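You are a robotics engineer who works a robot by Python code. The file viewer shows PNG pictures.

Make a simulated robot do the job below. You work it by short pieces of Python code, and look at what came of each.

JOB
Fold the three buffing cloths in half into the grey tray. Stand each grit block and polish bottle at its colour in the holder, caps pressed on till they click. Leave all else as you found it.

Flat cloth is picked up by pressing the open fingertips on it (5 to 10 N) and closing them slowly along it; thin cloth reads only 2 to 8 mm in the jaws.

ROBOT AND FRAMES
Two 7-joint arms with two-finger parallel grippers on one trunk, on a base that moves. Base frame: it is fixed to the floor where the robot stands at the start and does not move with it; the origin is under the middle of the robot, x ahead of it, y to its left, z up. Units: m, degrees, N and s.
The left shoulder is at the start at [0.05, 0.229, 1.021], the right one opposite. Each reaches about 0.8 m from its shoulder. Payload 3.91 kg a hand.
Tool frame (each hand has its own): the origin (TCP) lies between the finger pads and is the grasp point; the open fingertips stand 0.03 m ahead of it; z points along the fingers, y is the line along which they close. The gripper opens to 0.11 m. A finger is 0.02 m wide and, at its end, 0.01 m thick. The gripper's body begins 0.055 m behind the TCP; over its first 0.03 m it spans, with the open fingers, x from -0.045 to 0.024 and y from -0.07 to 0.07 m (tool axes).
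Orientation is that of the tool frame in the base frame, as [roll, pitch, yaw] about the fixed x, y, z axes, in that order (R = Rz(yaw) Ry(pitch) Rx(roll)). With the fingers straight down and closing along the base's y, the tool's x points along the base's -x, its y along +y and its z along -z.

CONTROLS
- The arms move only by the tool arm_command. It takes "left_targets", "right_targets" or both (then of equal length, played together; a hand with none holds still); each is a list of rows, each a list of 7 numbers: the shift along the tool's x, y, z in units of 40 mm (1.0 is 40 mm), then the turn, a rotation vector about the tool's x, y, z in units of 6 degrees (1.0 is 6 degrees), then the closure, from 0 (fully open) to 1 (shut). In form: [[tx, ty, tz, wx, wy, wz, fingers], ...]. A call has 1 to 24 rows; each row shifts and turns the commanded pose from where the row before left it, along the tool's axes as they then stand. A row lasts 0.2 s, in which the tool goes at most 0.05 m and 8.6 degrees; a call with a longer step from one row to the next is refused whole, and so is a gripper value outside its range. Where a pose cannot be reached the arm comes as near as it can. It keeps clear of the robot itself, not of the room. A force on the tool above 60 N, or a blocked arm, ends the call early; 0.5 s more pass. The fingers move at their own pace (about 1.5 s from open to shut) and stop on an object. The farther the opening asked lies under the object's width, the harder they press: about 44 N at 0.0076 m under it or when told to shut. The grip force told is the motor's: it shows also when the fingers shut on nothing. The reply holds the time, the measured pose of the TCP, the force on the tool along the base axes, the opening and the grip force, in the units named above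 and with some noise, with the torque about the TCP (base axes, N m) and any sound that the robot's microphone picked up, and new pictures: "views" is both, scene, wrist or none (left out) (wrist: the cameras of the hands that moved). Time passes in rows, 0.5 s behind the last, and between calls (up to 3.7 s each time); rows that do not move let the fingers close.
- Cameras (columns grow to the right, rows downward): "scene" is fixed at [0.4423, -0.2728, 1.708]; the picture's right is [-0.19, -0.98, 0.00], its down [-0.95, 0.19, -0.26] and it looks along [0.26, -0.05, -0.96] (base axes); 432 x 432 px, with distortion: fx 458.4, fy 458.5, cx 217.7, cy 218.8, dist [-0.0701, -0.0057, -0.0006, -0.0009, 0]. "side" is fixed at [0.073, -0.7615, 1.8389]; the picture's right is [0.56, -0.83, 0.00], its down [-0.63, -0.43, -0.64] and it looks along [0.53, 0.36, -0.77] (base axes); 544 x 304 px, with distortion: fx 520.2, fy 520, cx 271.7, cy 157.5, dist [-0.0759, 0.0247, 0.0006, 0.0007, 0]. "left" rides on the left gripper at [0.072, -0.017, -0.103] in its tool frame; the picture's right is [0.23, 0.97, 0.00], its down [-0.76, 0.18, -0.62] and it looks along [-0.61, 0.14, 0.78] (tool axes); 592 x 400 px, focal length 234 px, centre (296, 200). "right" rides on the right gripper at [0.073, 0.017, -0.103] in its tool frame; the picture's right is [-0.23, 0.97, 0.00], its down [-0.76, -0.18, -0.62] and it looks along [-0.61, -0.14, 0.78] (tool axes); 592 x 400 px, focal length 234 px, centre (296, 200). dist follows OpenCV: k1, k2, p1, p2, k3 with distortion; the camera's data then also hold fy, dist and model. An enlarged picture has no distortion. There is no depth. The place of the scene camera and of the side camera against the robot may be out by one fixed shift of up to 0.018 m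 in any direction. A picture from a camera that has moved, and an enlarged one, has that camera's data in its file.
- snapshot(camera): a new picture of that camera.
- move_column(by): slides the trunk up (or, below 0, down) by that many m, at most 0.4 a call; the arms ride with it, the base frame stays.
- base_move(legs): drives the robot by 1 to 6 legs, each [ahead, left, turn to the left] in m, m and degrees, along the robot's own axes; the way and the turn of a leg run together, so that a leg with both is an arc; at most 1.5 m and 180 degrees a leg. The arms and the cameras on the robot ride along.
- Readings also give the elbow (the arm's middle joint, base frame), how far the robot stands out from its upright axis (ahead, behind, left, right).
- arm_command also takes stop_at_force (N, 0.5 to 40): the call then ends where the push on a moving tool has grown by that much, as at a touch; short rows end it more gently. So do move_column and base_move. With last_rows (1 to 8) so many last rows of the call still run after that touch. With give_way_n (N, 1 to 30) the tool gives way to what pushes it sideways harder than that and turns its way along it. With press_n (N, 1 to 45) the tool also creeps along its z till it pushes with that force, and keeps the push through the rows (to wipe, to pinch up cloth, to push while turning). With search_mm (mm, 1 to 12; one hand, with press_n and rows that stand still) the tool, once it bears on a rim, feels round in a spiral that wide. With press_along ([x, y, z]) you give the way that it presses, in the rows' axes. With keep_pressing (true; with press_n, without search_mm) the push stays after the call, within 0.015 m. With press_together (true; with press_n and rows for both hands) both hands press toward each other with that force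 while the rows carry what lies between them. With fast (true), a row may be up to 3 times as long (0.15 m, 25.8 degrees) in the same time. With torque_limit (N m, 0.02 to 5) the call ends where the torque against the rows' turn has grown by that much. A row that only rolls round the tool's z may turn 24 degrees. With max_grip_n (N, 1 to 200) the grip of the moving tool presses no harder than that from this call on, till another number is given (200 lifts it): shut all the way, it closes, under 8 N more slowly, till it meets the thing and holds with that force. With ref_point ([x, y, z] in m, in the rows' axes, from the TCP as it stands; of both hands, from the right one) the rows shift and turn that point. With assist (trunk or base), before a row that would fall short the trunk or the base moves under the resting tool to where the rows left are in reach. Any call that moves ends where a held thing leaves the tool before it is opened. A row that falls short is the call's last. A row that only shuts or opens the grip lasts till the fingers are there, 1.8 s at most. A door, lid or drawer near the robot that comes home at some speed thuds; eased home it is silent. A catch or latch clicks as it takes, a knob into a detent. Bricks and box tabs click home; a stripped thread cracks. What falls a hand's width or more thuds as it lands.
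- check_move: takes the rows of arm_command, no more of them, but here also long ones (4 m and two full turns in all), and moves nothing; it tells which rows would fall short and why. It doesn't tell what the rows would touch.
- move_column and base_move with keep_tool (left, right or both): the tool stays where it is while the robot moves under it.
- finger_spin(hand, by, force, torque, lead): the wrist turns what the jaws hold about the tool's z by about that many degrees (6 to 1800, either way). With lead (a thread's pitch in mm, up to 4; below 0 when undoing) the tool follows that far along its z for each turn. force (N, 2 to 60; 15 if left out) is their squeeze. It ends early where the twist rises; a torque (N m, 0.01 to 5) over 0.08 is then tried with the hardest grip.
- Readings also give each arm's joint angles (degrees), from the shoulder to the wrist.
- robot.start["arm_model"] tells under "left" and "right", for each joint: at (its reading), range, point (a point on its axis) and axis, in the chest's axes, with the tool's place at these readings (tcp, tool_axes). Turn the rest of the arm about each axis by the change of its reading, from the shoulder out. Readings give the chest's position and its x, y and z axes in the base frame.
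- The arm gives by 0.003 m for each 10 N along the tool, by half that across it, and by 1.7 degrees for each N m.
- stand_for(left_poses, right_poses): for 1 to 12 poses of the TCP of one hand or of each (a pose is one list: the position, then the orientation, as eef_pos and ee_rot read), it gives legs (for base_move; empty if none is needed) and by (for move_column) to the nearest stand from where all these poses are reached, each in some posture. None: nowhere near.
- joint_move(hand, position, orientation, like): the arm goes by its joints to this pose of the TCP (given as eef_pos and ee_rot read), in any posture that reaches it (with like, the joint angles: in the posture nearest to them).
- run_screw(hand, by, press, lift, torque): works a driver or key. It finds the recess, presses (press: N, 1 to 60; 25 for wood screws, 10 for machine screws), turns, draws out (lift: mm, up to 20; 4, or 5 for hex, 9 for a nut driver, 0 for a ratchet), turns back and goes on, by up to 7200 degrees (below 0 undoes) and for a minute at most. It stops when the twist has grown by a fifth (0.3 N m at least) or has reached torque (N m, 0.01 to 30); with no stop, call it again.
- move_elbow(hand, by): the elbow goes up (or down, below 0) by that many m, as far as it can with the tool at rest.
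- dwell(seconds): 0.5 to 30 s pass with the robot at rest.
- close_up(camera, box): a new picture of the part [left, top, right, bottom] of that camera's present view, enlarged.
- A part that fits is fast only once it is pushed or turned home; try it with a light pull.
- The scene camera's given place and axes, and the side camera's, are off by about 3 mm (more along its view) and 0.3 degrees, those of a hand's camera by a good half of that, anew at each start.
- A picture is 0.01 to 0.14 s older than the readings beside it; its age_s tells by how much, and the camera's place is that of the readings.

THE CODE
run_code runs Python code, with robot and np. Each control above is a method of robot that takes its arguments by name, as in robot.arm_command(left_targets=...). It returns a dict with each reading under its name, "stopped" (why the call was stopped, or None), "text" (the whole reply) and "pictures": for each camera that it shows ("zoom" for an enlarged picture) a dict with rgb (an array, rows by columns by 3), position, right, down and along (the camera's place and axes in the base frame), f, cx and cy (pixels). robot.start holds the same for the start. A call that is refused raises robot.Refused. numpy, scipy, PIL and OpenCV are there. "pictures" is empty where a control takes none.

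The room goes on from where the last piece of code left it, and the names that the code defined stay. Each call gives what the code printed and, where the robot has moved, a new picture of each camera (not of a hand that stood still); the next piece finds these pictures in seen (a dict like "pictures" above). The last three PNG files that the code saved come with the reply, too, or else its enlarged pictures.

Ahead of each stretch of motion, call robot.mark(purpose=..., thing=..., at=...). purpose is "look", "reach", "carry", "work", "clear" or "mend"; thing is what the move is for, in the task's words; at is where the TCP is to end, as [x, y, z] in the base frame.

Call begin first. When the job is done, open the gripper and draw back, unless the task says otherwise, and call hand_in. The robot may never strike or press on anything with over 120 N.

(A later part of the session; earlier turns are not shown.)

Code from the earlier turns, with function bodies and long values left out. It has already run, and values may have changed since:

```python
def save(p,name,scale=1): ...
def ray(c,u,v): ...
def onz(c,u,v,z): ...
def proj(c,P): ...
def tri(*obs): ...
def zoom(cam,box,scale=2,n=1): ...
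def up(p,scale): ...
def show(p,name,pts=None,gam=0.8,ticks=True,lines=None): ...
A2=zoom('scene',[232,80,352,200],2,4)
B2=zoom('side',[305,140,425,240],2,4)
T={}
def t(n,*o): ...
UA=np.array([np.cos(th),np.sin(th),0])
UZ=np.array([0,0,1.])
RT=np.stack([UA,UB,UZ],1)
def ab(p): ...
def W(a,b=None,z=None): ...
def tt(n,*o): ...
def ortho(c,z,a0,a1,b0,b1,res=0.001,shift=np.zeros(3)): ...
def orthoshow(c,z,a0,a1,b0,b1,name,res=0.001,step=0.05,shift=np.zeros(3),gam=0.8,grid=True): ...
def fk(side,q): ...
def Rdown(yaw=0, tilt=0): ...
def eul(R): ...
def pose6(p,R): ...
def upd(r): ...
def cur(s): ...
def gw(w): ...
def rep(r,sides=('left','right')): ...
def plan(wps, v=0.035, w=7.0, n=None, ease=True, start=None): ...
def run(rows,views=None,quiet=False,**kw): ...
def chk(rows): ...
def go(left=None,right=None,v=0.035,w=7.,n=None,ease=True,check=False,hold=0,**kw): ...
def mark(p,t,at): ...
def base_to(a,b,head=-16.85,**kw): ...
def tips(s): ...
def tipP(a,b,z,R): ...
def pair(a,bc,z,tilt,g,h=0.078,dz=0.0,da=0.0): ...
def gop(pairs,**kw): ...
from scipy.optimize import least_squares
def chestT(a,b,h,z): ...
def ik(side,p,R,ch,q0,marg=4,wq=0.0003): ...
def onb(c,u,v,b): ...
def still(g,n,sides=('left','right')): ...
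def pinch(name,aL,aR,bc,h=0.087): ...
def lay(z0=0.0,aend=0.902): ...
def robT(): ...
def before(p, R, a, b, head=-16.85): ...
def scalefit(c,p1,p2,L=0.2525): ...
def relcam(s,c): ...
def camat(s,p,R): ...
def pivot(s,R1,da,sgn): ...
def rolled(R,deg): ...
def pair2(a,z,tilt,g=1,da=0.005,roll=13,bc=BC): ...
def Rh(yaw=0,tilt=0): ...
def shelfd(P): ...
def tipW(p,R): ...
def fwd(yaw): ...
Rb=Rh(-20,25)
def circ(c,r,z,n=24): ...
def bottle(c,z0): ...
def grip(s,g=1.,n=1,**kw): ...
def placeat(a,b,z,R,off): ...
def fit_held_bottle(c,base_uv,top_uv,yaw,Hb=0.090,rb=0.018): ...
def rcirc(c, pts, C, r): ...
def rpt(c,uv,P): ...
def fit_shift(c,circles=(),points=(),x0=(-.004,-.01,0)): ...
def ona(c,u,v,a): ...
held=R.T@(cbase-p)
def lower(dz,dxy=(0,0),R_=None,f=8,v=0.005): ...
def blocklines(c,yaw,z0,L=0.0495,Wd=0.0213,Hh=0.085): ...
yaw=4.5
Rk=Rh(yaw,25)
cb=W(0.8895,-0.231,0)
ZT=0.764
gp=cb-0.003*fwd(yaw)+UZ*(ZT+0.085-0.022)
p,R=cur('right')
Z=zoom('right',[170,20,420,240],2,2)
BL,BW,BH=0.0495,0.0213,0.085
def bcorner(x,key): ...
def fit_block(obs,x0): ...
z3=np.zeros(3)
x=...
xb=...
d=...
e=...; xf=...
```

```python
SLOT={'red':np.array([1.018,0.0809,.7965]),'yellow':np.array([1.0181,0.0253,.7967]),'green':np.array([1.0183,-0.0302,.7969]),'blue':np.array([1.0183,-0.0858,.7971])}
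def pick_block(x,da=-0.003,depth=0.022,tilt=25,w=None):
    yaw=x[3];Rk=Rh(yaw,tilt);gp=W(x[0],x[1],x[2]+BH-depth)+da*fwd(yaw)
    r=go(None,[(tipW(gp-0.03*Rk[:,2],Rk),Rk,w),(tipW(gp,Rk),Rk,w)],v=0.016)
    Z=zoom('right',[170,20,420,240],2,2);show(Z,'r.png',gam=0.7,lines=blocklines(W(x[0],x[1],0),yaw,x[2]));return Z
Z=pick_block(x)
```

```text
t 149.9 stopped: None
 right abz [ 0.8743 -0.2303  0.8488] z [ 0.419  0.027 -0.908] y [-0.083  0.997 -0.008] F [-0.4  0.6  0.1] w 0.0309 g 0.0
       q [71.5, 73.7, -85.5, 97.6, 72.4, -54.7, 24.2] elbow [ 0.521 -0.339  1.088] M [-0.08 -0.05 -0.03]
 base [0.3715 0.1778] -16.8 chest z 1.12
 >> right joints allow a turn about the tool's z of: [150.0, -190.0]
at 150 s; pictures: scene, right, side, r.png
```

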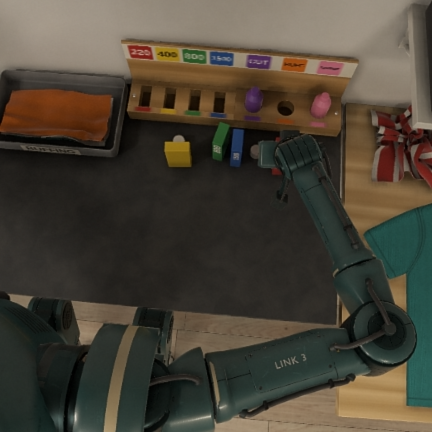

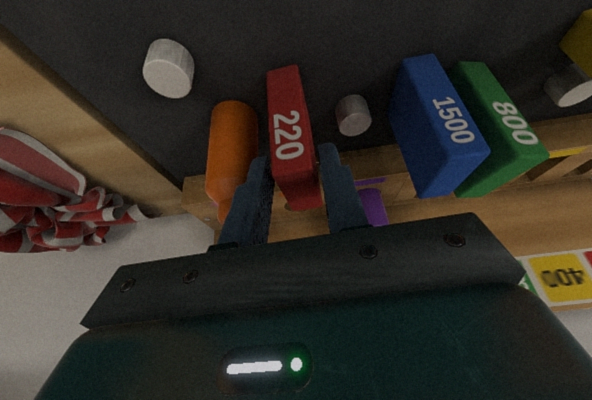

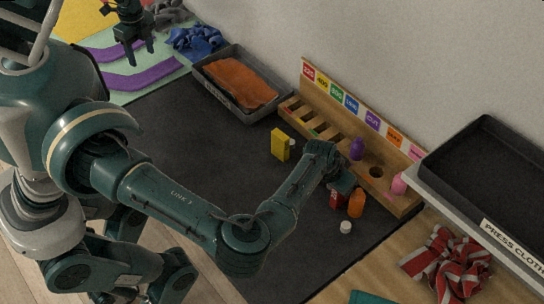

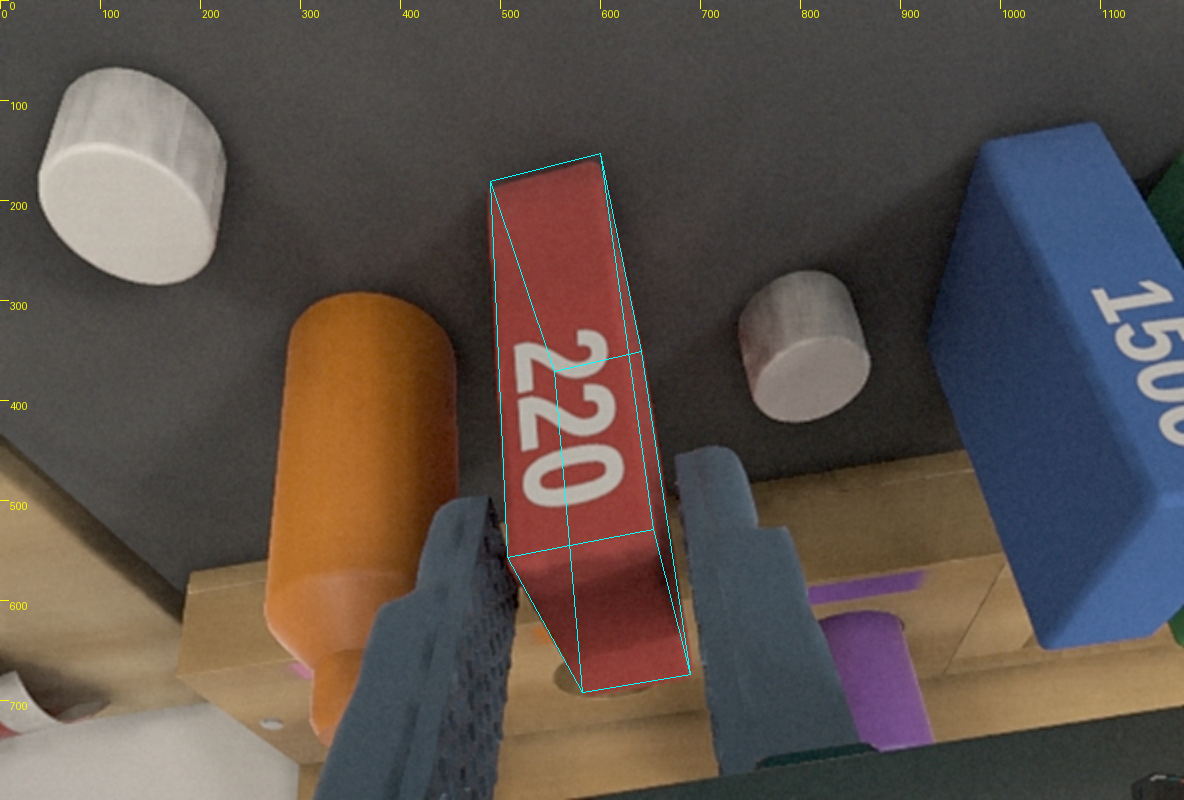

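```python
def hold_block(x):
    p,R=cur('right');off=R.T@(W(x[0],x[1],x[2]+0.0008)-p)
    r=grip('right',1,max_grip_n=30)
    print('off',off);off[1]=0;return off
held=hold_block(x)
R0=Rh(0,25)
mark('carry','red grit block',placeat(1.012,0.074,0.77,R0,held))
Rk=Rh(x[3],25)
Pw=[(placeat(x[0],x[1],0.815,Rk,held),Rk,1),(placeat(0.895,-0.205,0.866,Rk,held),Rk,1),(placeat(0.945,-0.06,0.868,R0,held),R0,1),(placeat(1.0,0.05,0.845,R0,held),R0,1),(placeat(1.011,0.073,0.809,R0,held),R0,1)]
r=go(None,Pw,v=0.03)
Z=zoom('right',[170,20,420,240],2,2);show(Z,'r.png',gam=0.7)
A=zoom('scene',[105,55,205,155],2,2);show(A,'s.png',gam=0.8)
B=zoom('side',[255,70,335,140],2,2);show(B,'d.png',gam=0.8)
```

```text
t 150.7 stopped: None
 right abz [ 0.8736 -0.2298  0.8486] z [ 0.42   0.028 -0.907] y [-0.083  0.997 -0.008] F [-0.8  0.8  0.1] w 0.0207 g 28.8
       q [71.4, 73.8, -85.4, 97.8, 72.4, -54.6, 24.2] elbow [ 0.52  -0.339  1.088] M [-0.09 -0.11 -0.05]
 base [0.3715 0.1778] -16.8 chest z 1.12
 >> right joints allow a turn about the tool's z of: [150.0, -190.0]
off [0.0237 0.0014 0.088 ]
t 154.5 stopped: None
 right abz [0.9964 0.072  0.899 ] z [ 0.426  0.005 -0.905] y [-0.001  1.     0.005] F [-1.   0.3 -1.1] w 0.0204 g 28.7
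       q [81.0, 22.7, -84.1, 73.5, 61.6, -74.0, 53.3] elbow [ 0.709 -0.148  1.074] M [-0.04 -0.14 -0.02]
 base [0.3715 0.1778] -16.8 chest z 1.1181
 >> right joints allow a turn about the tool's z of: [170.0, -230.0]
at 155 s; pictures: scene, right, side, r.png, s.png, d.png
```

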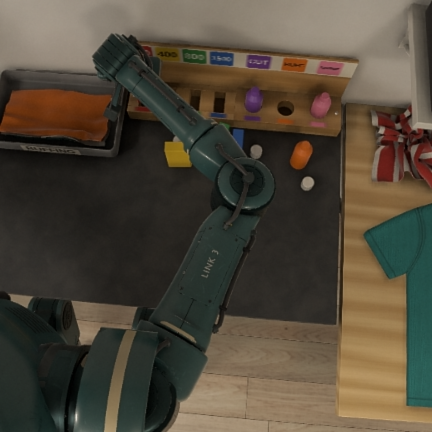

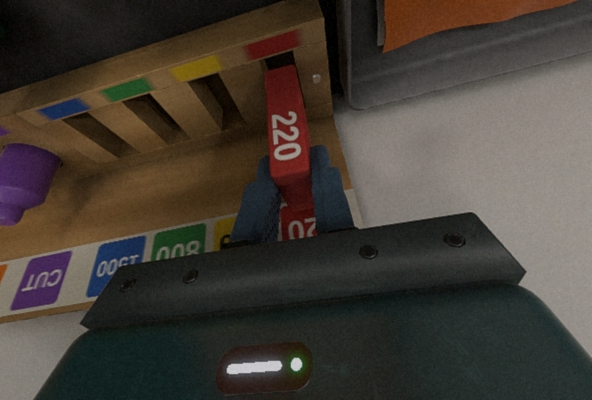

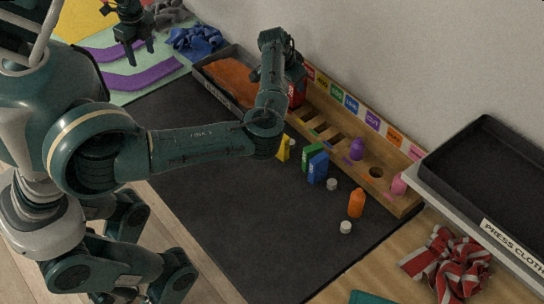

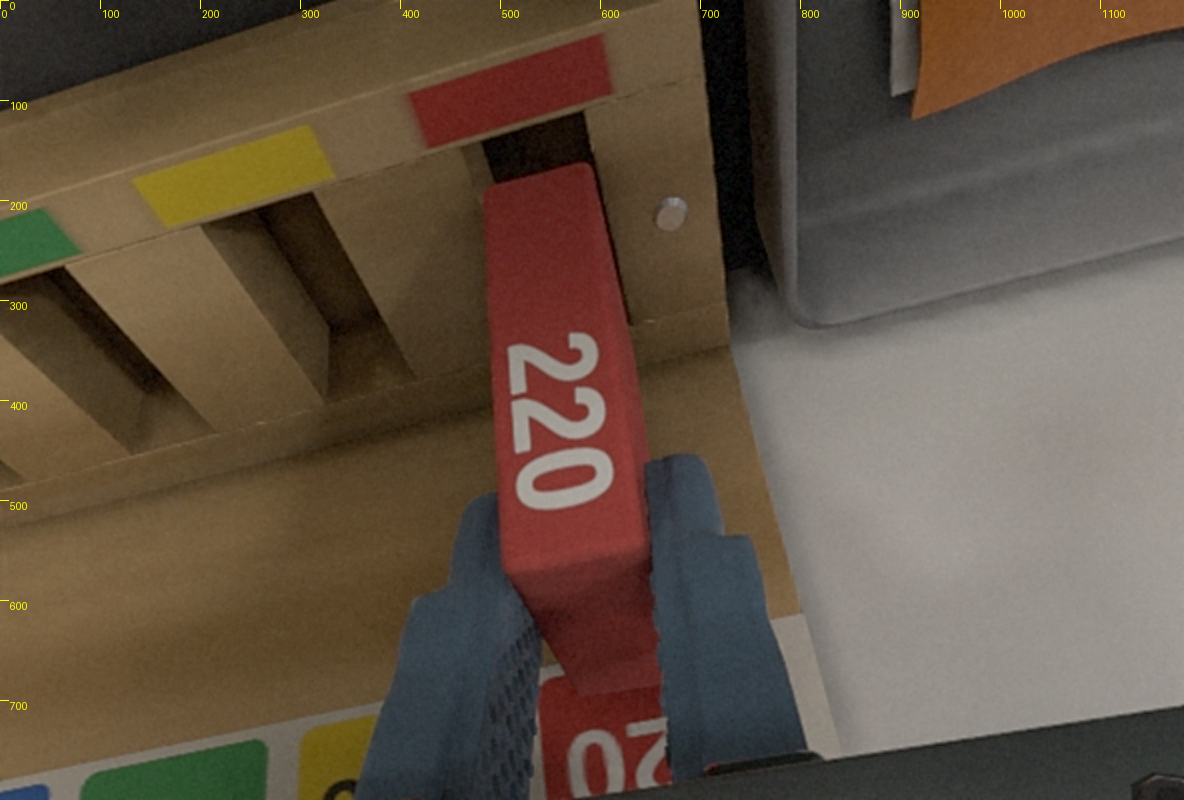

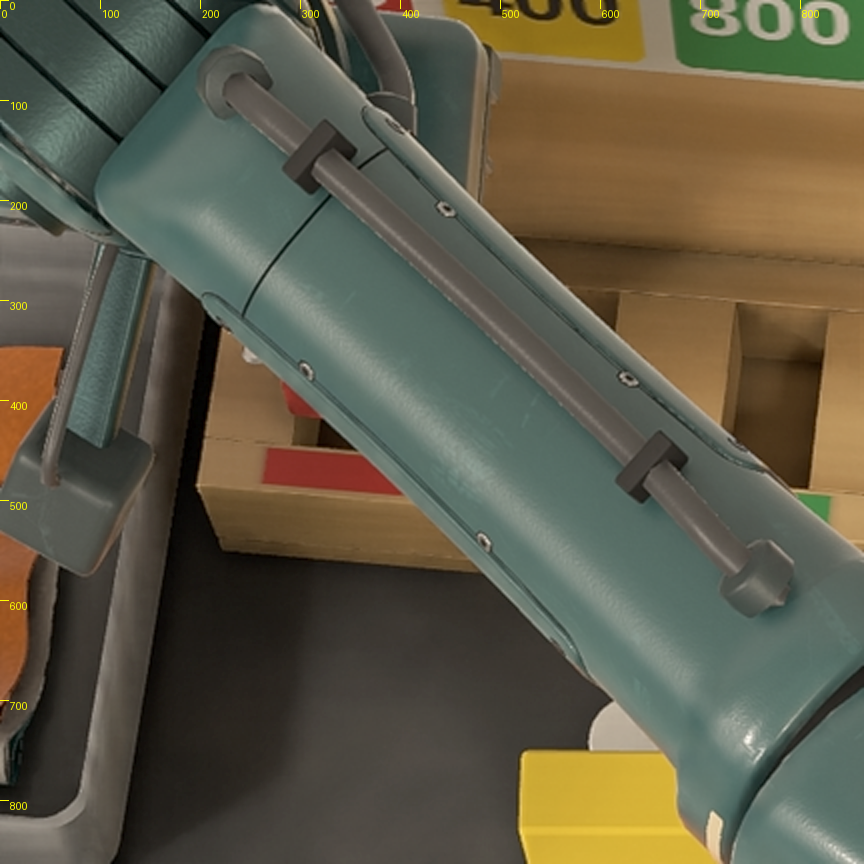

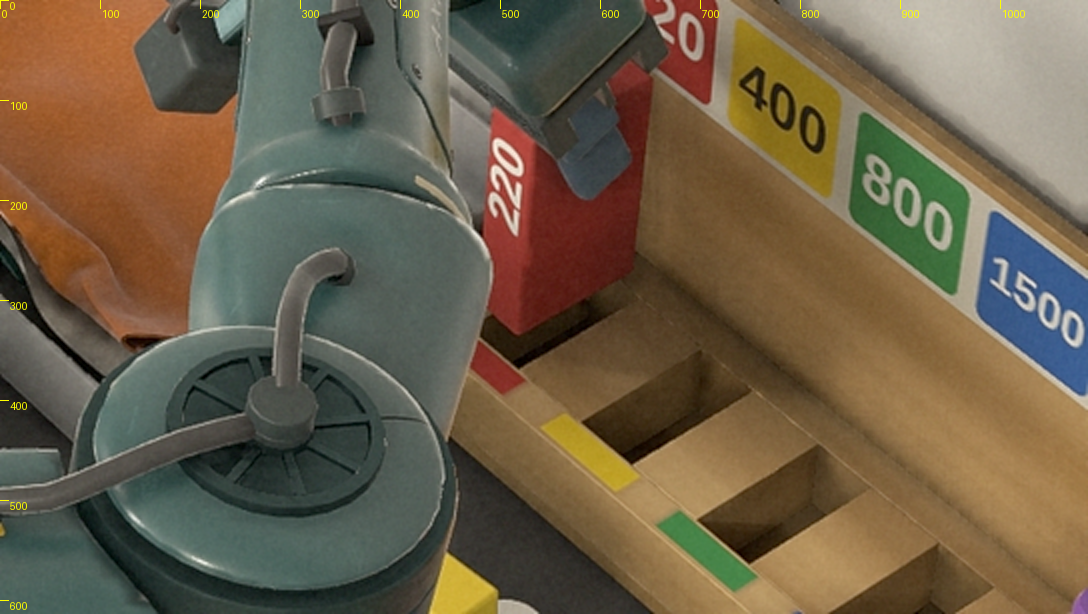

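```python
SL,SW=0.0525,0.0246
def sc(n,k):return SLOT[n]+np.array([(-1 if k[0]=='N' else 1)*SL/2,(1 if k[1]=='L' else -1)*SW/2,0])
def hshift(c,dct,extra=(),x0=(-.006,-.006,0)):
    return fit_shift(c,[],[(uv,sc(*k.split())) for k,uv in dct.items()]+list(extra),x0)
d,e=hshift(Z,{'red NR':(460,141),'red NL':(584,110),'red FL':(631,327),'yellow NR':(201,226),'yellow NL':(313,191),'yellow FR':(327,403),'yellow FL':(417,379),'green NL':(66,265),'green FL':(214,433),'green FR':(135,455)},[((671,214),(1.0184,0.1062,0.7965))]);print('shift',d,e)
print('side check',proj(B,[W(sc('yellow',k)) for k in('NL','FL','FR')]+[W(sc('red','NR'))]).round())
hz=[(Z,d,k,uv) for k,uv in {'BNR':(482,188),'BNL':(593,160),'TNR':(502,573),'TNL':(648,546)}.items()]
x1,e=fit_block(hz+[(B,z3,'BNR',(519,336)),(B,z3,'BFR',(635,268)),(A,z3,'BNL',(289,415))],[1.018,.08,.81,0]);print('all',x1,e,'move',SLOT['red']-x1[:3])
x2,e=fit_block(hz,[1.018,.08,.81,0]);print('hand',x2,e,'move',SLOT['red']-x2[:3])
p,R=cur('right');print('model move',SLOT['red']+d-ab(p+R@held))
```

```text
shift [-0.0064 -0.01    0.0028] 0.0013210860777012473
side check [[579. 422.]
 [701. 349.]
 [753. 391.]
 [516. 369.]]
all [1.019  0.082  0.8073 0.4577] 0.000693428534155327 move [-0.001  -0.0011 -0.0108]
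hand [ 1.0177  0.0816  0.8082 -1.1416] 0.0005234917825644586 move [ 0.0003 -0.0007 -0.0117]
model move [-0.0009 -0.0015 -0.0099]
at 155 s; pictures: none, as the robot has not moved
```

```python
r=lower(0.047,(-0.0006,-0.001),R0)
```

```text
t 157.8 stopped: stopped in row 9 (right hand): the force on the tool changed by as much as was asked; the commanded pose now lies on the row's line, as far along as the tool got
 right abz [0.9957 0.0716 0.8612] z [ 0.427  0.005 -0.904] y [-0.001  1.     0.005] F [-1.  -0.   2.2] w 0.0204 g 28.3
       q [77.4, 22.2, -85.6, 71.8, 58.9, -70.0, 54.0] elbow [ 0.707 -0.144  1.058] M [-0.17 -0.1  -0.06]
 base [0.3715 0.1778] -16.8 chest z 1.1206
 >> right joints allow a turn about the tool's z of: [170.0, -230.0]
 >> stopped in row 9 (right hand): the force on the tool changed by as much as was asked; the commanded pose now lies on the row's line, as far along as the tool got
went down 0.037800000000000056
at 158 s; pictures: scene, right, side
```

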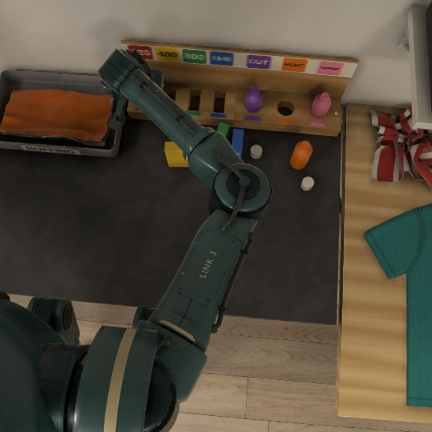

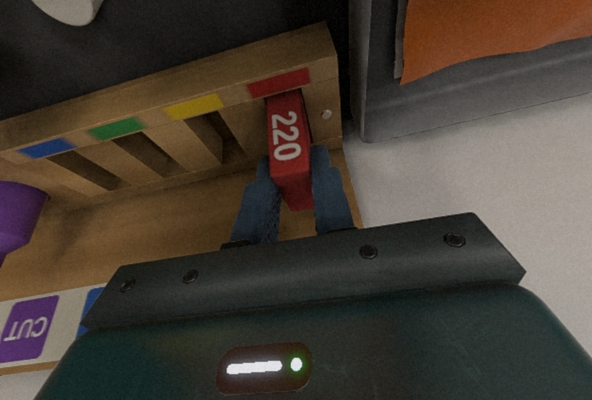

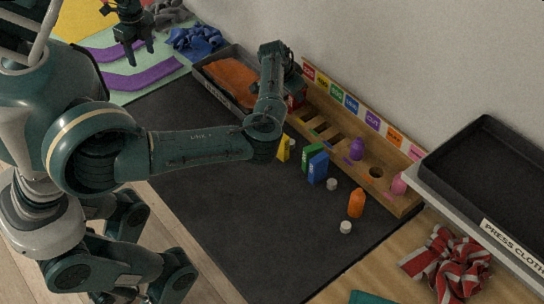

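```python
p,R=cur('right')
mark('clear','red grit block',p-0.05*R0[:,2])
r=grip('right',gw(0.031),quiet=True)
yaw=94.7;Rk=Rh(yaw,25);cb=W(0.875,-0.020,0);ZT=0.762
gp=cb-0.003*fwd(yaw)+UZ*(ZT+0.085-0.022)
mark('reach','yellow grit block',tipW(gp,Rk))
Pw=[(p-0.042*R0[:,2],R0,None),(W(0.925,0.03,0.92),Rh(35,22),gw(0.034)),(tipW(gp-0.052*Rk[:,2],Rk),Rk,gw(0.034))]
r=go(None,Pw,v=0.026,w=8,check=True)
if 'every row' in r['text']:
    r=go(None,Pw,v=0.026,w=8)
    Z=zoom('right',[170,20,420,240],2,2);show(Z,'r.png',gam=0.7,lines=blocklines(cb,yaw,ZT))
```

```text
check: 15 rows; every row is in reach
t 161.8 stopped: None
 right abz [ 0.8783 -0.0581  0.9004] z [-0.039  0.424 -0.905] y [-0.997 -0.082  0.005] F [-0.5  0.8  0.7] w 0.0343 g 0.1
       q [74.7, 51.9, -75.6, 84.6, 103.2, -80.3, -64.7] elbow [ 0.619 -0.278  1.069] M [-0.14 -0.05 -0.02]
 base [0.3715 0.1778] -16.8 chest z 1.1189
 >> right joints allow a turn about the tool's z of: [240.0, -100.0]
at 162 s; pictures: scene, right, side, r.png
```

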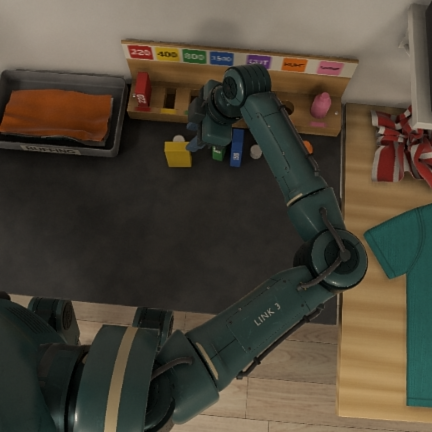

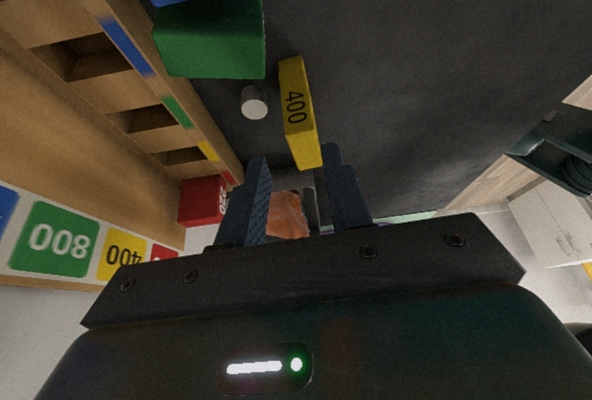

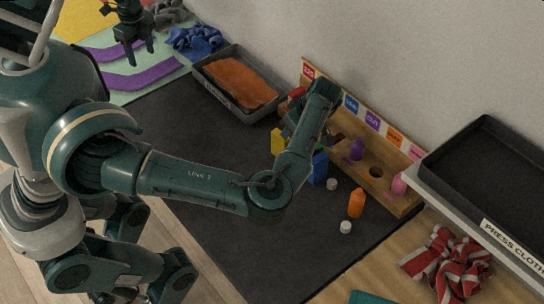

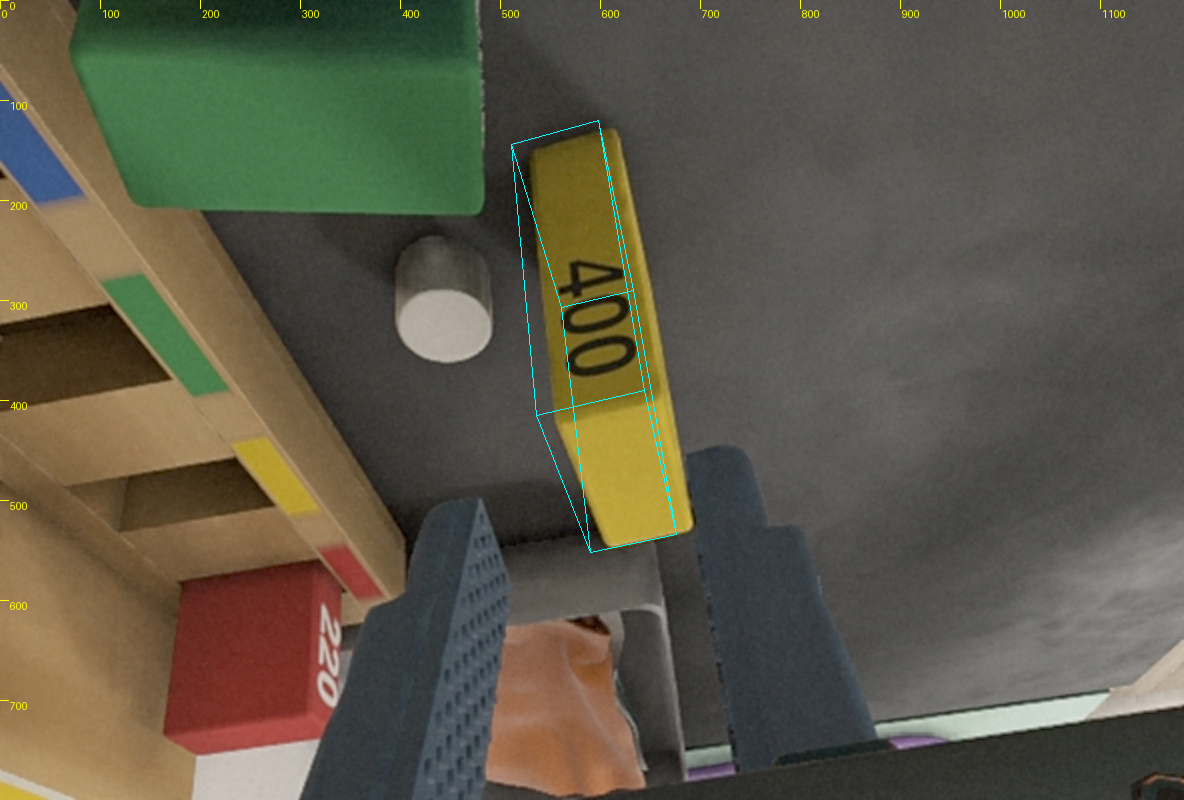

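```python
x,e=fit_block([(Z,z3,k,uv) for k,uv in {'BNR':(530,151),'BNL':(615,126),'TNR':(555,419),'TNL':(662,394),'TFR':(607,549),'TFL':(694,530)}.items()],[.875,-.02,.762,94.7]);print(x,e)
x[3]=(x[3]+94.7)/2
Z=pick_block(x)
```

```text
[ 0.8711 -0.0163  0.7596 95.5124] 0.0004484371601433182
t 163.3 stopped: None
 right abz [ 0.8718 -0.0317  0.8497] z [-0.04   0.418 -0.908] y [-0.996 -0.092  0.002] F [-0.7  0.4  0.7] w 0.0343 g 0.2
       q [70.4, 49.3, -78.6, 85.4, 99.9, -73.5, -63.9] elbow [ 0.624 -0.269  1.051] M [-0.1  -0.08 -0.03]
 base [0.3715 0.1778] -16.8 chest z 1.1202
 >> right joints allow a turn about the tool's z of: [240.0, -100.0]
at 163 s; pictures: scene, right, side, r.png
```

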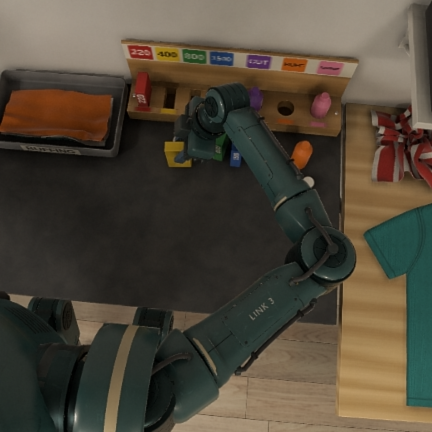

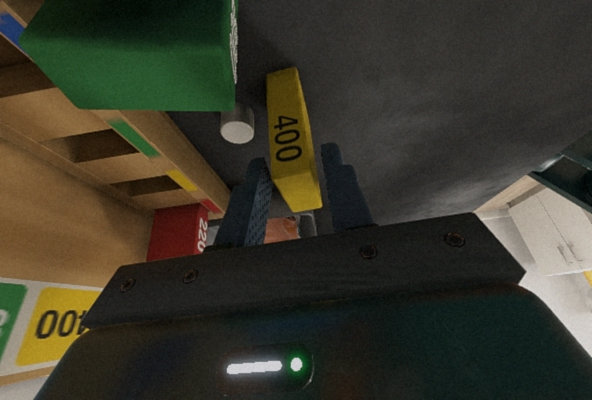

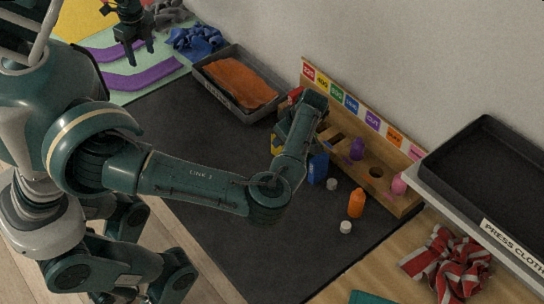

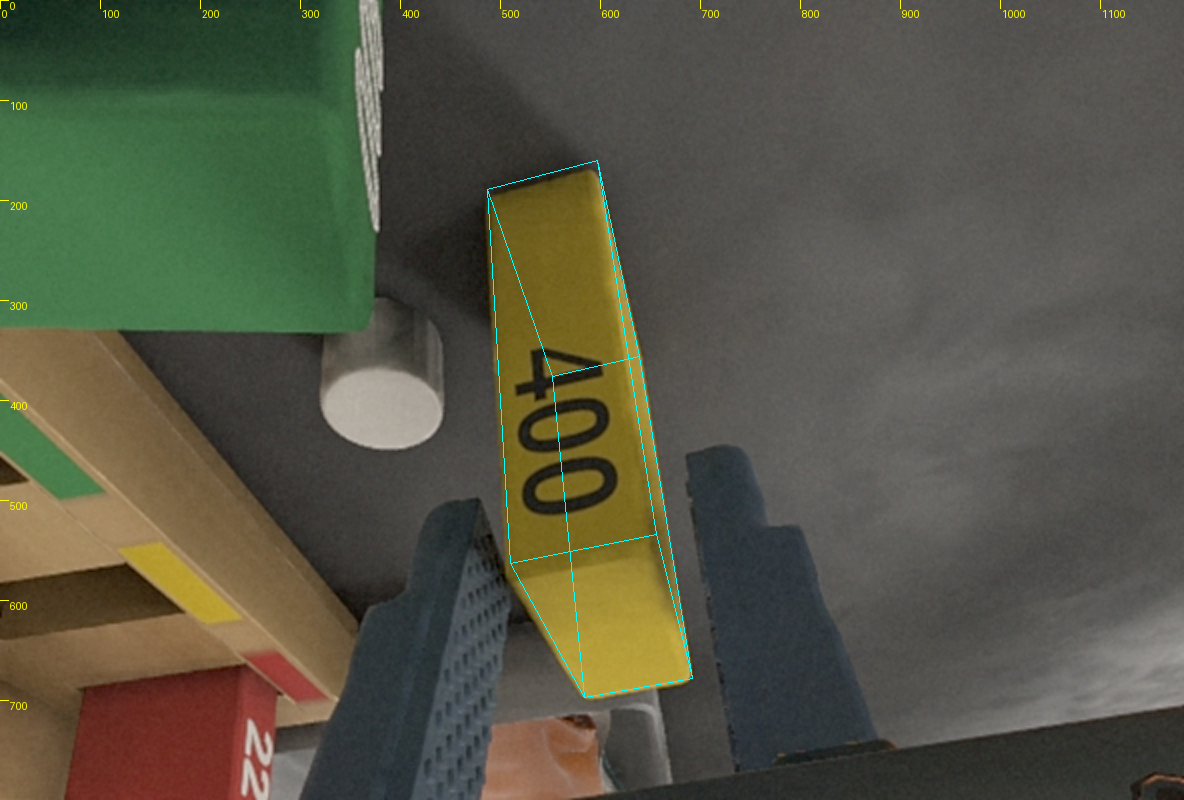

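```python
held=hold_block(x);held+=np.array([-0.0005,0,-0.0008])
mark('carry','yellow grit block',placeat(1.011,0.016,0.772,R0,held))
Rk=Rh(x[3],25);Ra=Rh(80,25);Rc=Rh(15,25)
Pw=[(placeat(x[0],x[1]+0.002,0.79,Ra,held),Ra,1),(placeat(0.92,0.01,0.825,Rc,held),Rc,1),(placeat(0.975,0.016,0.826,R0,held),R0,1),(placeat(1.011,0.0165,0.812,R0,held),R0,1)]
Pw=[(placeat(x[0],x[1],0.772,Rk,held),Rk,1)]+Pw
r=go(None,Pw,v=0.024,w=8)
Z=zoom('right',[170,20,420,240],2,2);show(Z,'r.png',gam=0.7)
A=zoom('scene',[125,55,225,155],2,2)
B=zoom('side',[265,75,345,145],2,2);show(B,'d.png',gam=0.8)
```

```text
t 164.0 stopped: None
 right abz [ 0.8726 -0.0313  0.8499] z [-0.04   0.419 -0.907] y [-0.996 -0.092  0.002] F [-0.7  0.3  0.8] w 0.0207 g 23.8
       q [70.4, 49.2, -78.6, 85.3, 99.9, -73.5, -63.9] elbow [ 0.626 -0.268  1.051] M [-0.08 -0.08 -0.03]
 base [0.3715 0.1778] -16.8 chest z 1.1202
 >> right joints allow a turn about the tool's z of: [240.0, -100.0]
off [ 0.0235 -0.0008  0.0875]
t 167.7 stopped: None
 right abz [0.995  0.0161 0.8994] z [ 0.427 -0.004 -0.904] y [-0.     1.    -0.005] F [-0.7  0.4 -0.9] w 0.0207 g 26.1
       q [79.7, 30.4, -82.3, 77.2, 61.8, -73.4, 49.0] elbow [ 0.693 -0.186  1.073] M [-0.05 -0.1  -0.02]
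 base [0.3715 0.1778] -16.8 chest z 1.1198
 >> right joints allow a turn about the tool's z of: [130.0, -220.0]
at 168 s; pictures: scene, right, side, r.png, d.png
```

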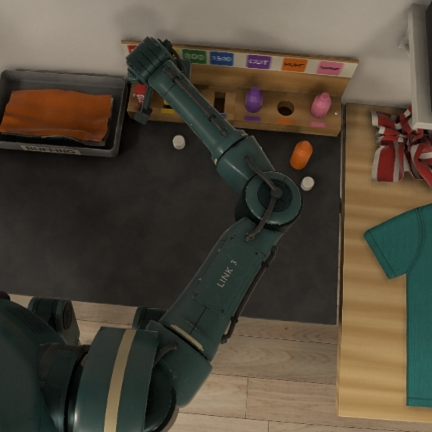

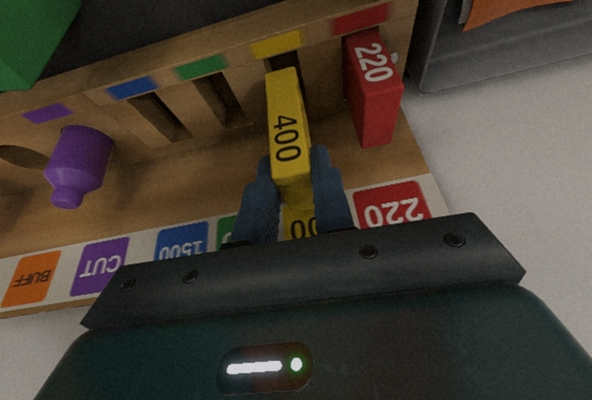

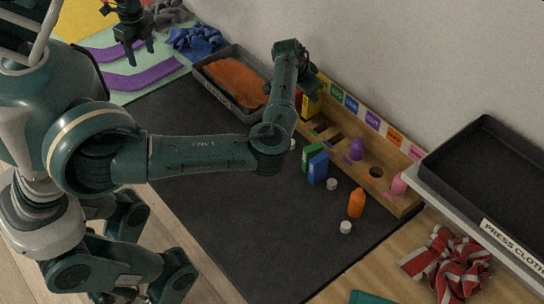

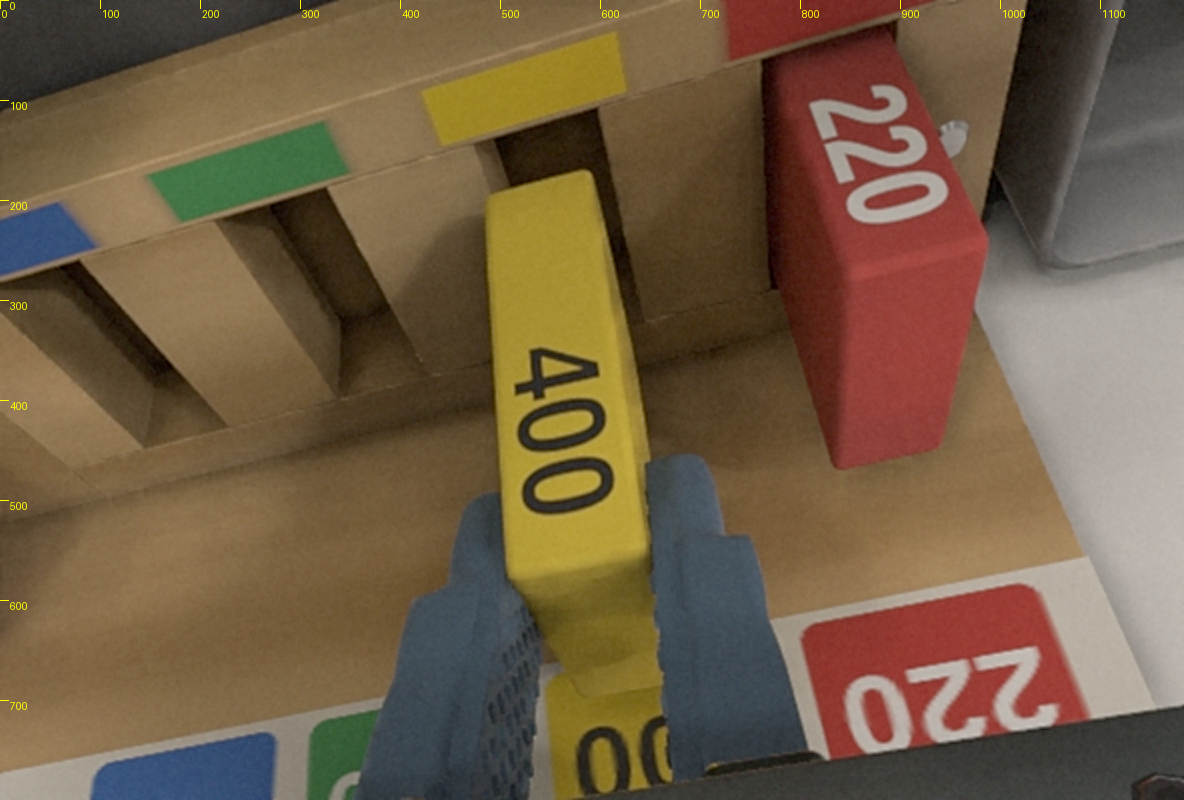

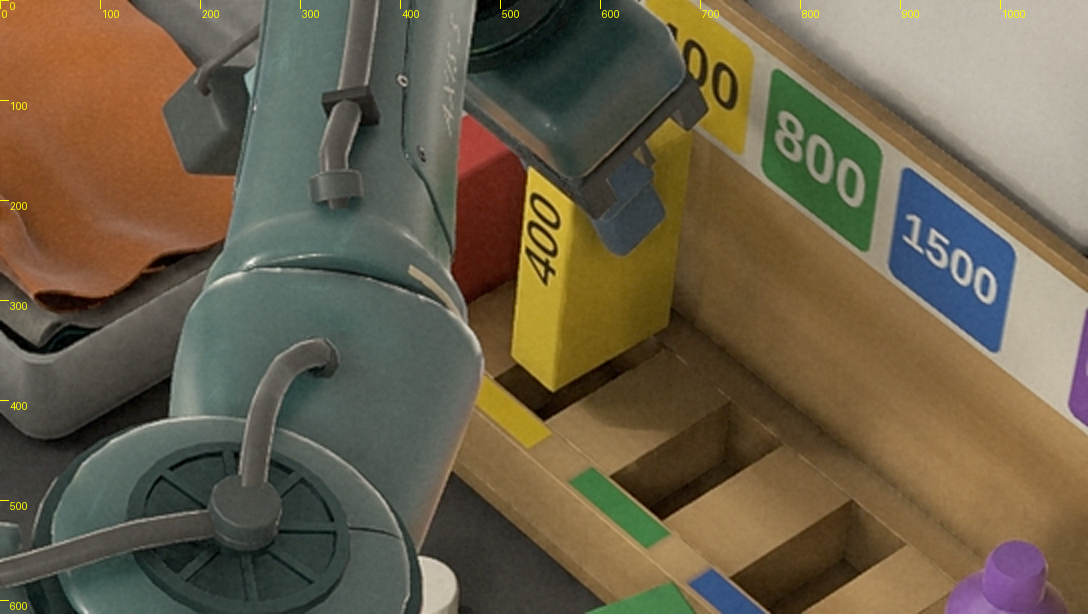

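```python
d,e=hshift(Z,{'yellow NR':(473,139),'yellow NL':(596,108),'yellow FL':(641,324),'green NR':(216,221),'green NL':(327,187),'green FR':(339,398),'green FL':(428,375),'blue NL':(80,259),'blue FL':(228,428),'blue FR':(145,447),'red NR':(760,59),'red NL':(895,21)});print('shift',d,e)
hz=[(Z,d,k,uv) for k,uv in {'BNR':(485,195),'BNL':(592,167),'TNR':(507,582),'TNL':(649,556)}.items()]
x1,e=fit_block(hz+[(B,z3,'BNR',(553,392)),(B,z3,'BFR',(669,324)),(B,z3,'BNL',(511,357))],[1.018,.025,.81,0]);print('all',x1,e,'move',SLOT['yellow']-x1[:3])
x2,e=fit_block(hz,[1.018,.025,.81,0]);print('hand',x2,e,'move',SLOT['yellow']-x2[:3])
p,R=cur('right');print('model move',SLOT['yellow']+d-ab(p+R@held))
```

```text
shift [-0.0067 -0.0092  0.0017] 0.0011739961315328368
all [ 1.0205  0.0238  0.8076 -0.7524] 0.0009821443496095261 move [-0.0024  0.0015 -0.0109]
hand [1.018  0.0249 0.8104 0.1059] 0.00047567015656404393 move [ 0.0001  0.0004 -0.0137]
model move [ 0.0002  0.0004 -0.0127]
at 168 s; pictures: none, as the robot has not moved
```

```python
r=lower(0.048,(-0.001,0.001),R0)
```

```text
t 170.8 stopped: stopped in row 9 (right hand): the force on the tool changed by as much as was asked; the commanded pose now lies on the row's line, as far along as the tool got
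 right abz [0.9936 0.017  0.8614] z [ 0.427  0.003 -0.904] y [-0.001  1.     0.003] F [-0.9  0.6  1.1] w 0.0207 g 25.7
       q [75.6, 30.0, -82.7, 76.0, 59.1, -69.7, 49.5] elbow [ 0.69  -0.184  1.053] M [-0.11 -0.12 -0.05]
 base [0.3715 0.1778] -16.8 chest z 1.1197
 >> right joints allow a turn about the tool's z of: [180.0, -230.0]
 >> stopped in row 9 (right hand): the force on the tool changed by as much as was asked; the commanded pose now lies on the row's line, as far along as the tool got
went down 0.03799999999999992
at 171 s; pictures: scene, right, side
```

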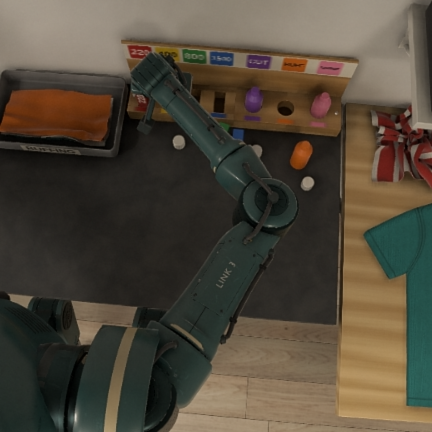

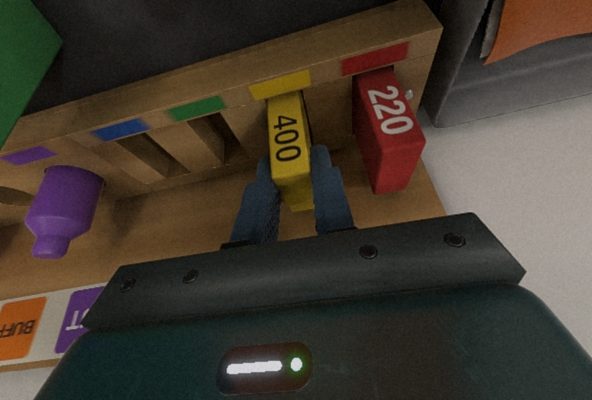

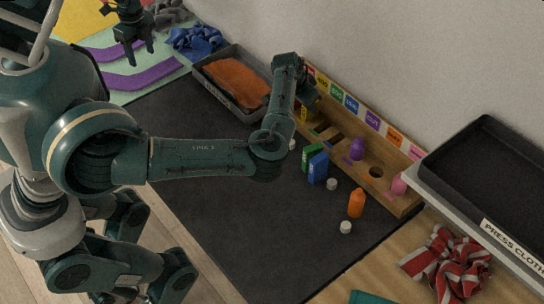

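```python
p,R=cur('right')
mark('clear','yellow grit block',p-0.05*R0[:,2])
r=grip('right',gw(0.031),quiet=True)
yaw=0;Rk=Rh(yaw,25);cb=W(0.899,-0.139,0);ZT=0.760
gp=cb-0.010*fwd(yaw)+UZ*(ZT+0.085-0.020)
mark('reach','blue grit block',tipW(gp,Rk))
Pw=[(p-0.042*R0[:,2],R0,None),(W(0.925,-0.04,0.91),R0,gw(0.029)),(tipW(gp-0.048*Rk[:,2],Rk),Rk,gw(0.027))]
r=go(None,Pw,v=0.028)
Z=zoom('right',[170,20,420,240],2,2);show(Z,'r.png',gam=0.7,lines=blocklines(cb,yaw,ZT))
```

```text
t 173.8 stopped: None
 right abz [ 0.8561 -0.1382  0.8966] z [ 0.421 -0.003 -0.907] y [ 0.001  1.    -0.003] F [-0.4  0.2  0.1] w 0.0275 g 0.1
       q [72.3, 68.9, -78.7, 112.5, 64.2, -70.0, 46.9] elbow [ 0.545 -0.329  1.084] M [-0.03 -0.03 -0.01]
 base [0.3715 0.1778] -16.8 chest z 1.1202
 >> right joints allow a turn about the tool's z of: [130.0, -220.0]
at 174 s; pictures: scene, right, side, r.png
```

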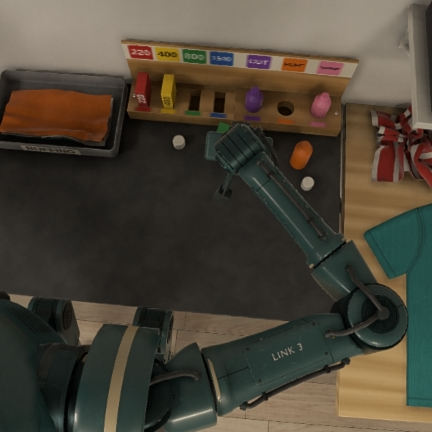

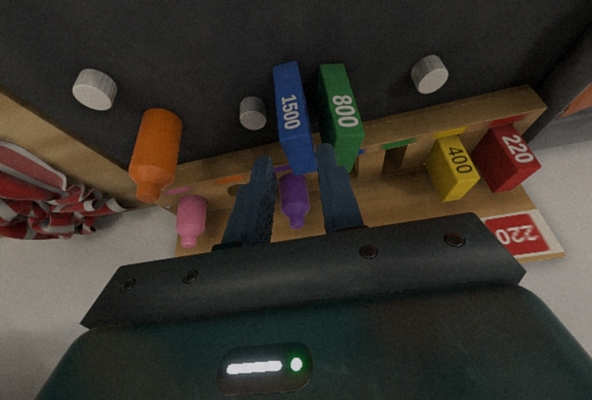

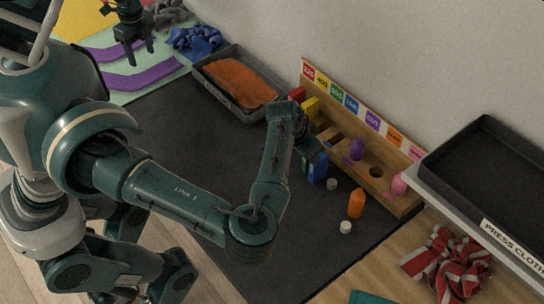

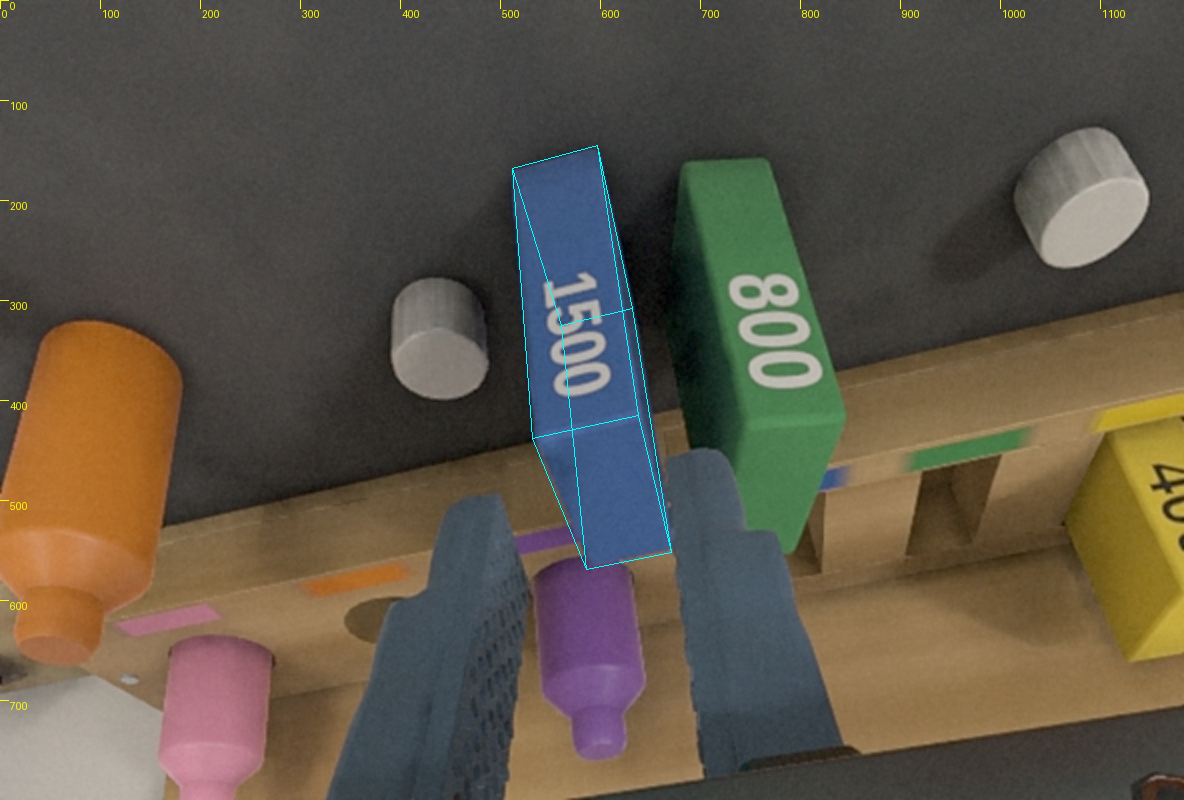

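```python
x,e=fit_block([(Z,z3,k,uv) for k,uv in {'BNR':(512,169),'BNL':(598,146),'TNR':(533,438),'TNL':(640,414),'TFR':(586,568),'TFL':(670,549)}.items()],[.899,-.139,.76,0]);print(x,e)
xg,e=fit_block([(Z,z3,k,uv) for k,uv in {'BNR':(682,160),'BNL':(769,157),'TNR':(741,421),'TNL':(847,417),'TFL':(793,553)}.items()],[.91,-.10,.76,-13]);print('green',xg,e)
x[3]=0
Z=pick_block(x,da=-0.010,depth=0.020)
```

```text
[ 0.8999 -0.1392  0.7587 -0.207 ] 0.0003722209021767009
green [  0.911   -0.1037   0.7582 -12.5763] 0.0003219468131850402
t 175.3 stopped: None
 right abz [ 0.8773 -0.1392  0.8515] z [ 0.421 -0.005 -0.907] y [ 0.001  1.    -0.005] F [-0.8  0.2 -0.1] w 0.0275 g 0.0
       q [69.5, 64.7, -82.3, 105.5, 60.5, -64.0, 46.6] elbow [ 0.561 -0.319  1.07 ] M [-0.02 -0.1  -0.01]
 base [0.3715 0.1778] -16.8 chest z 1.1206
 >> right joints allow a turn about the tool's z of: [130.0, -220.0]
at 175 s; pictures: scene, right, side, r.png
```

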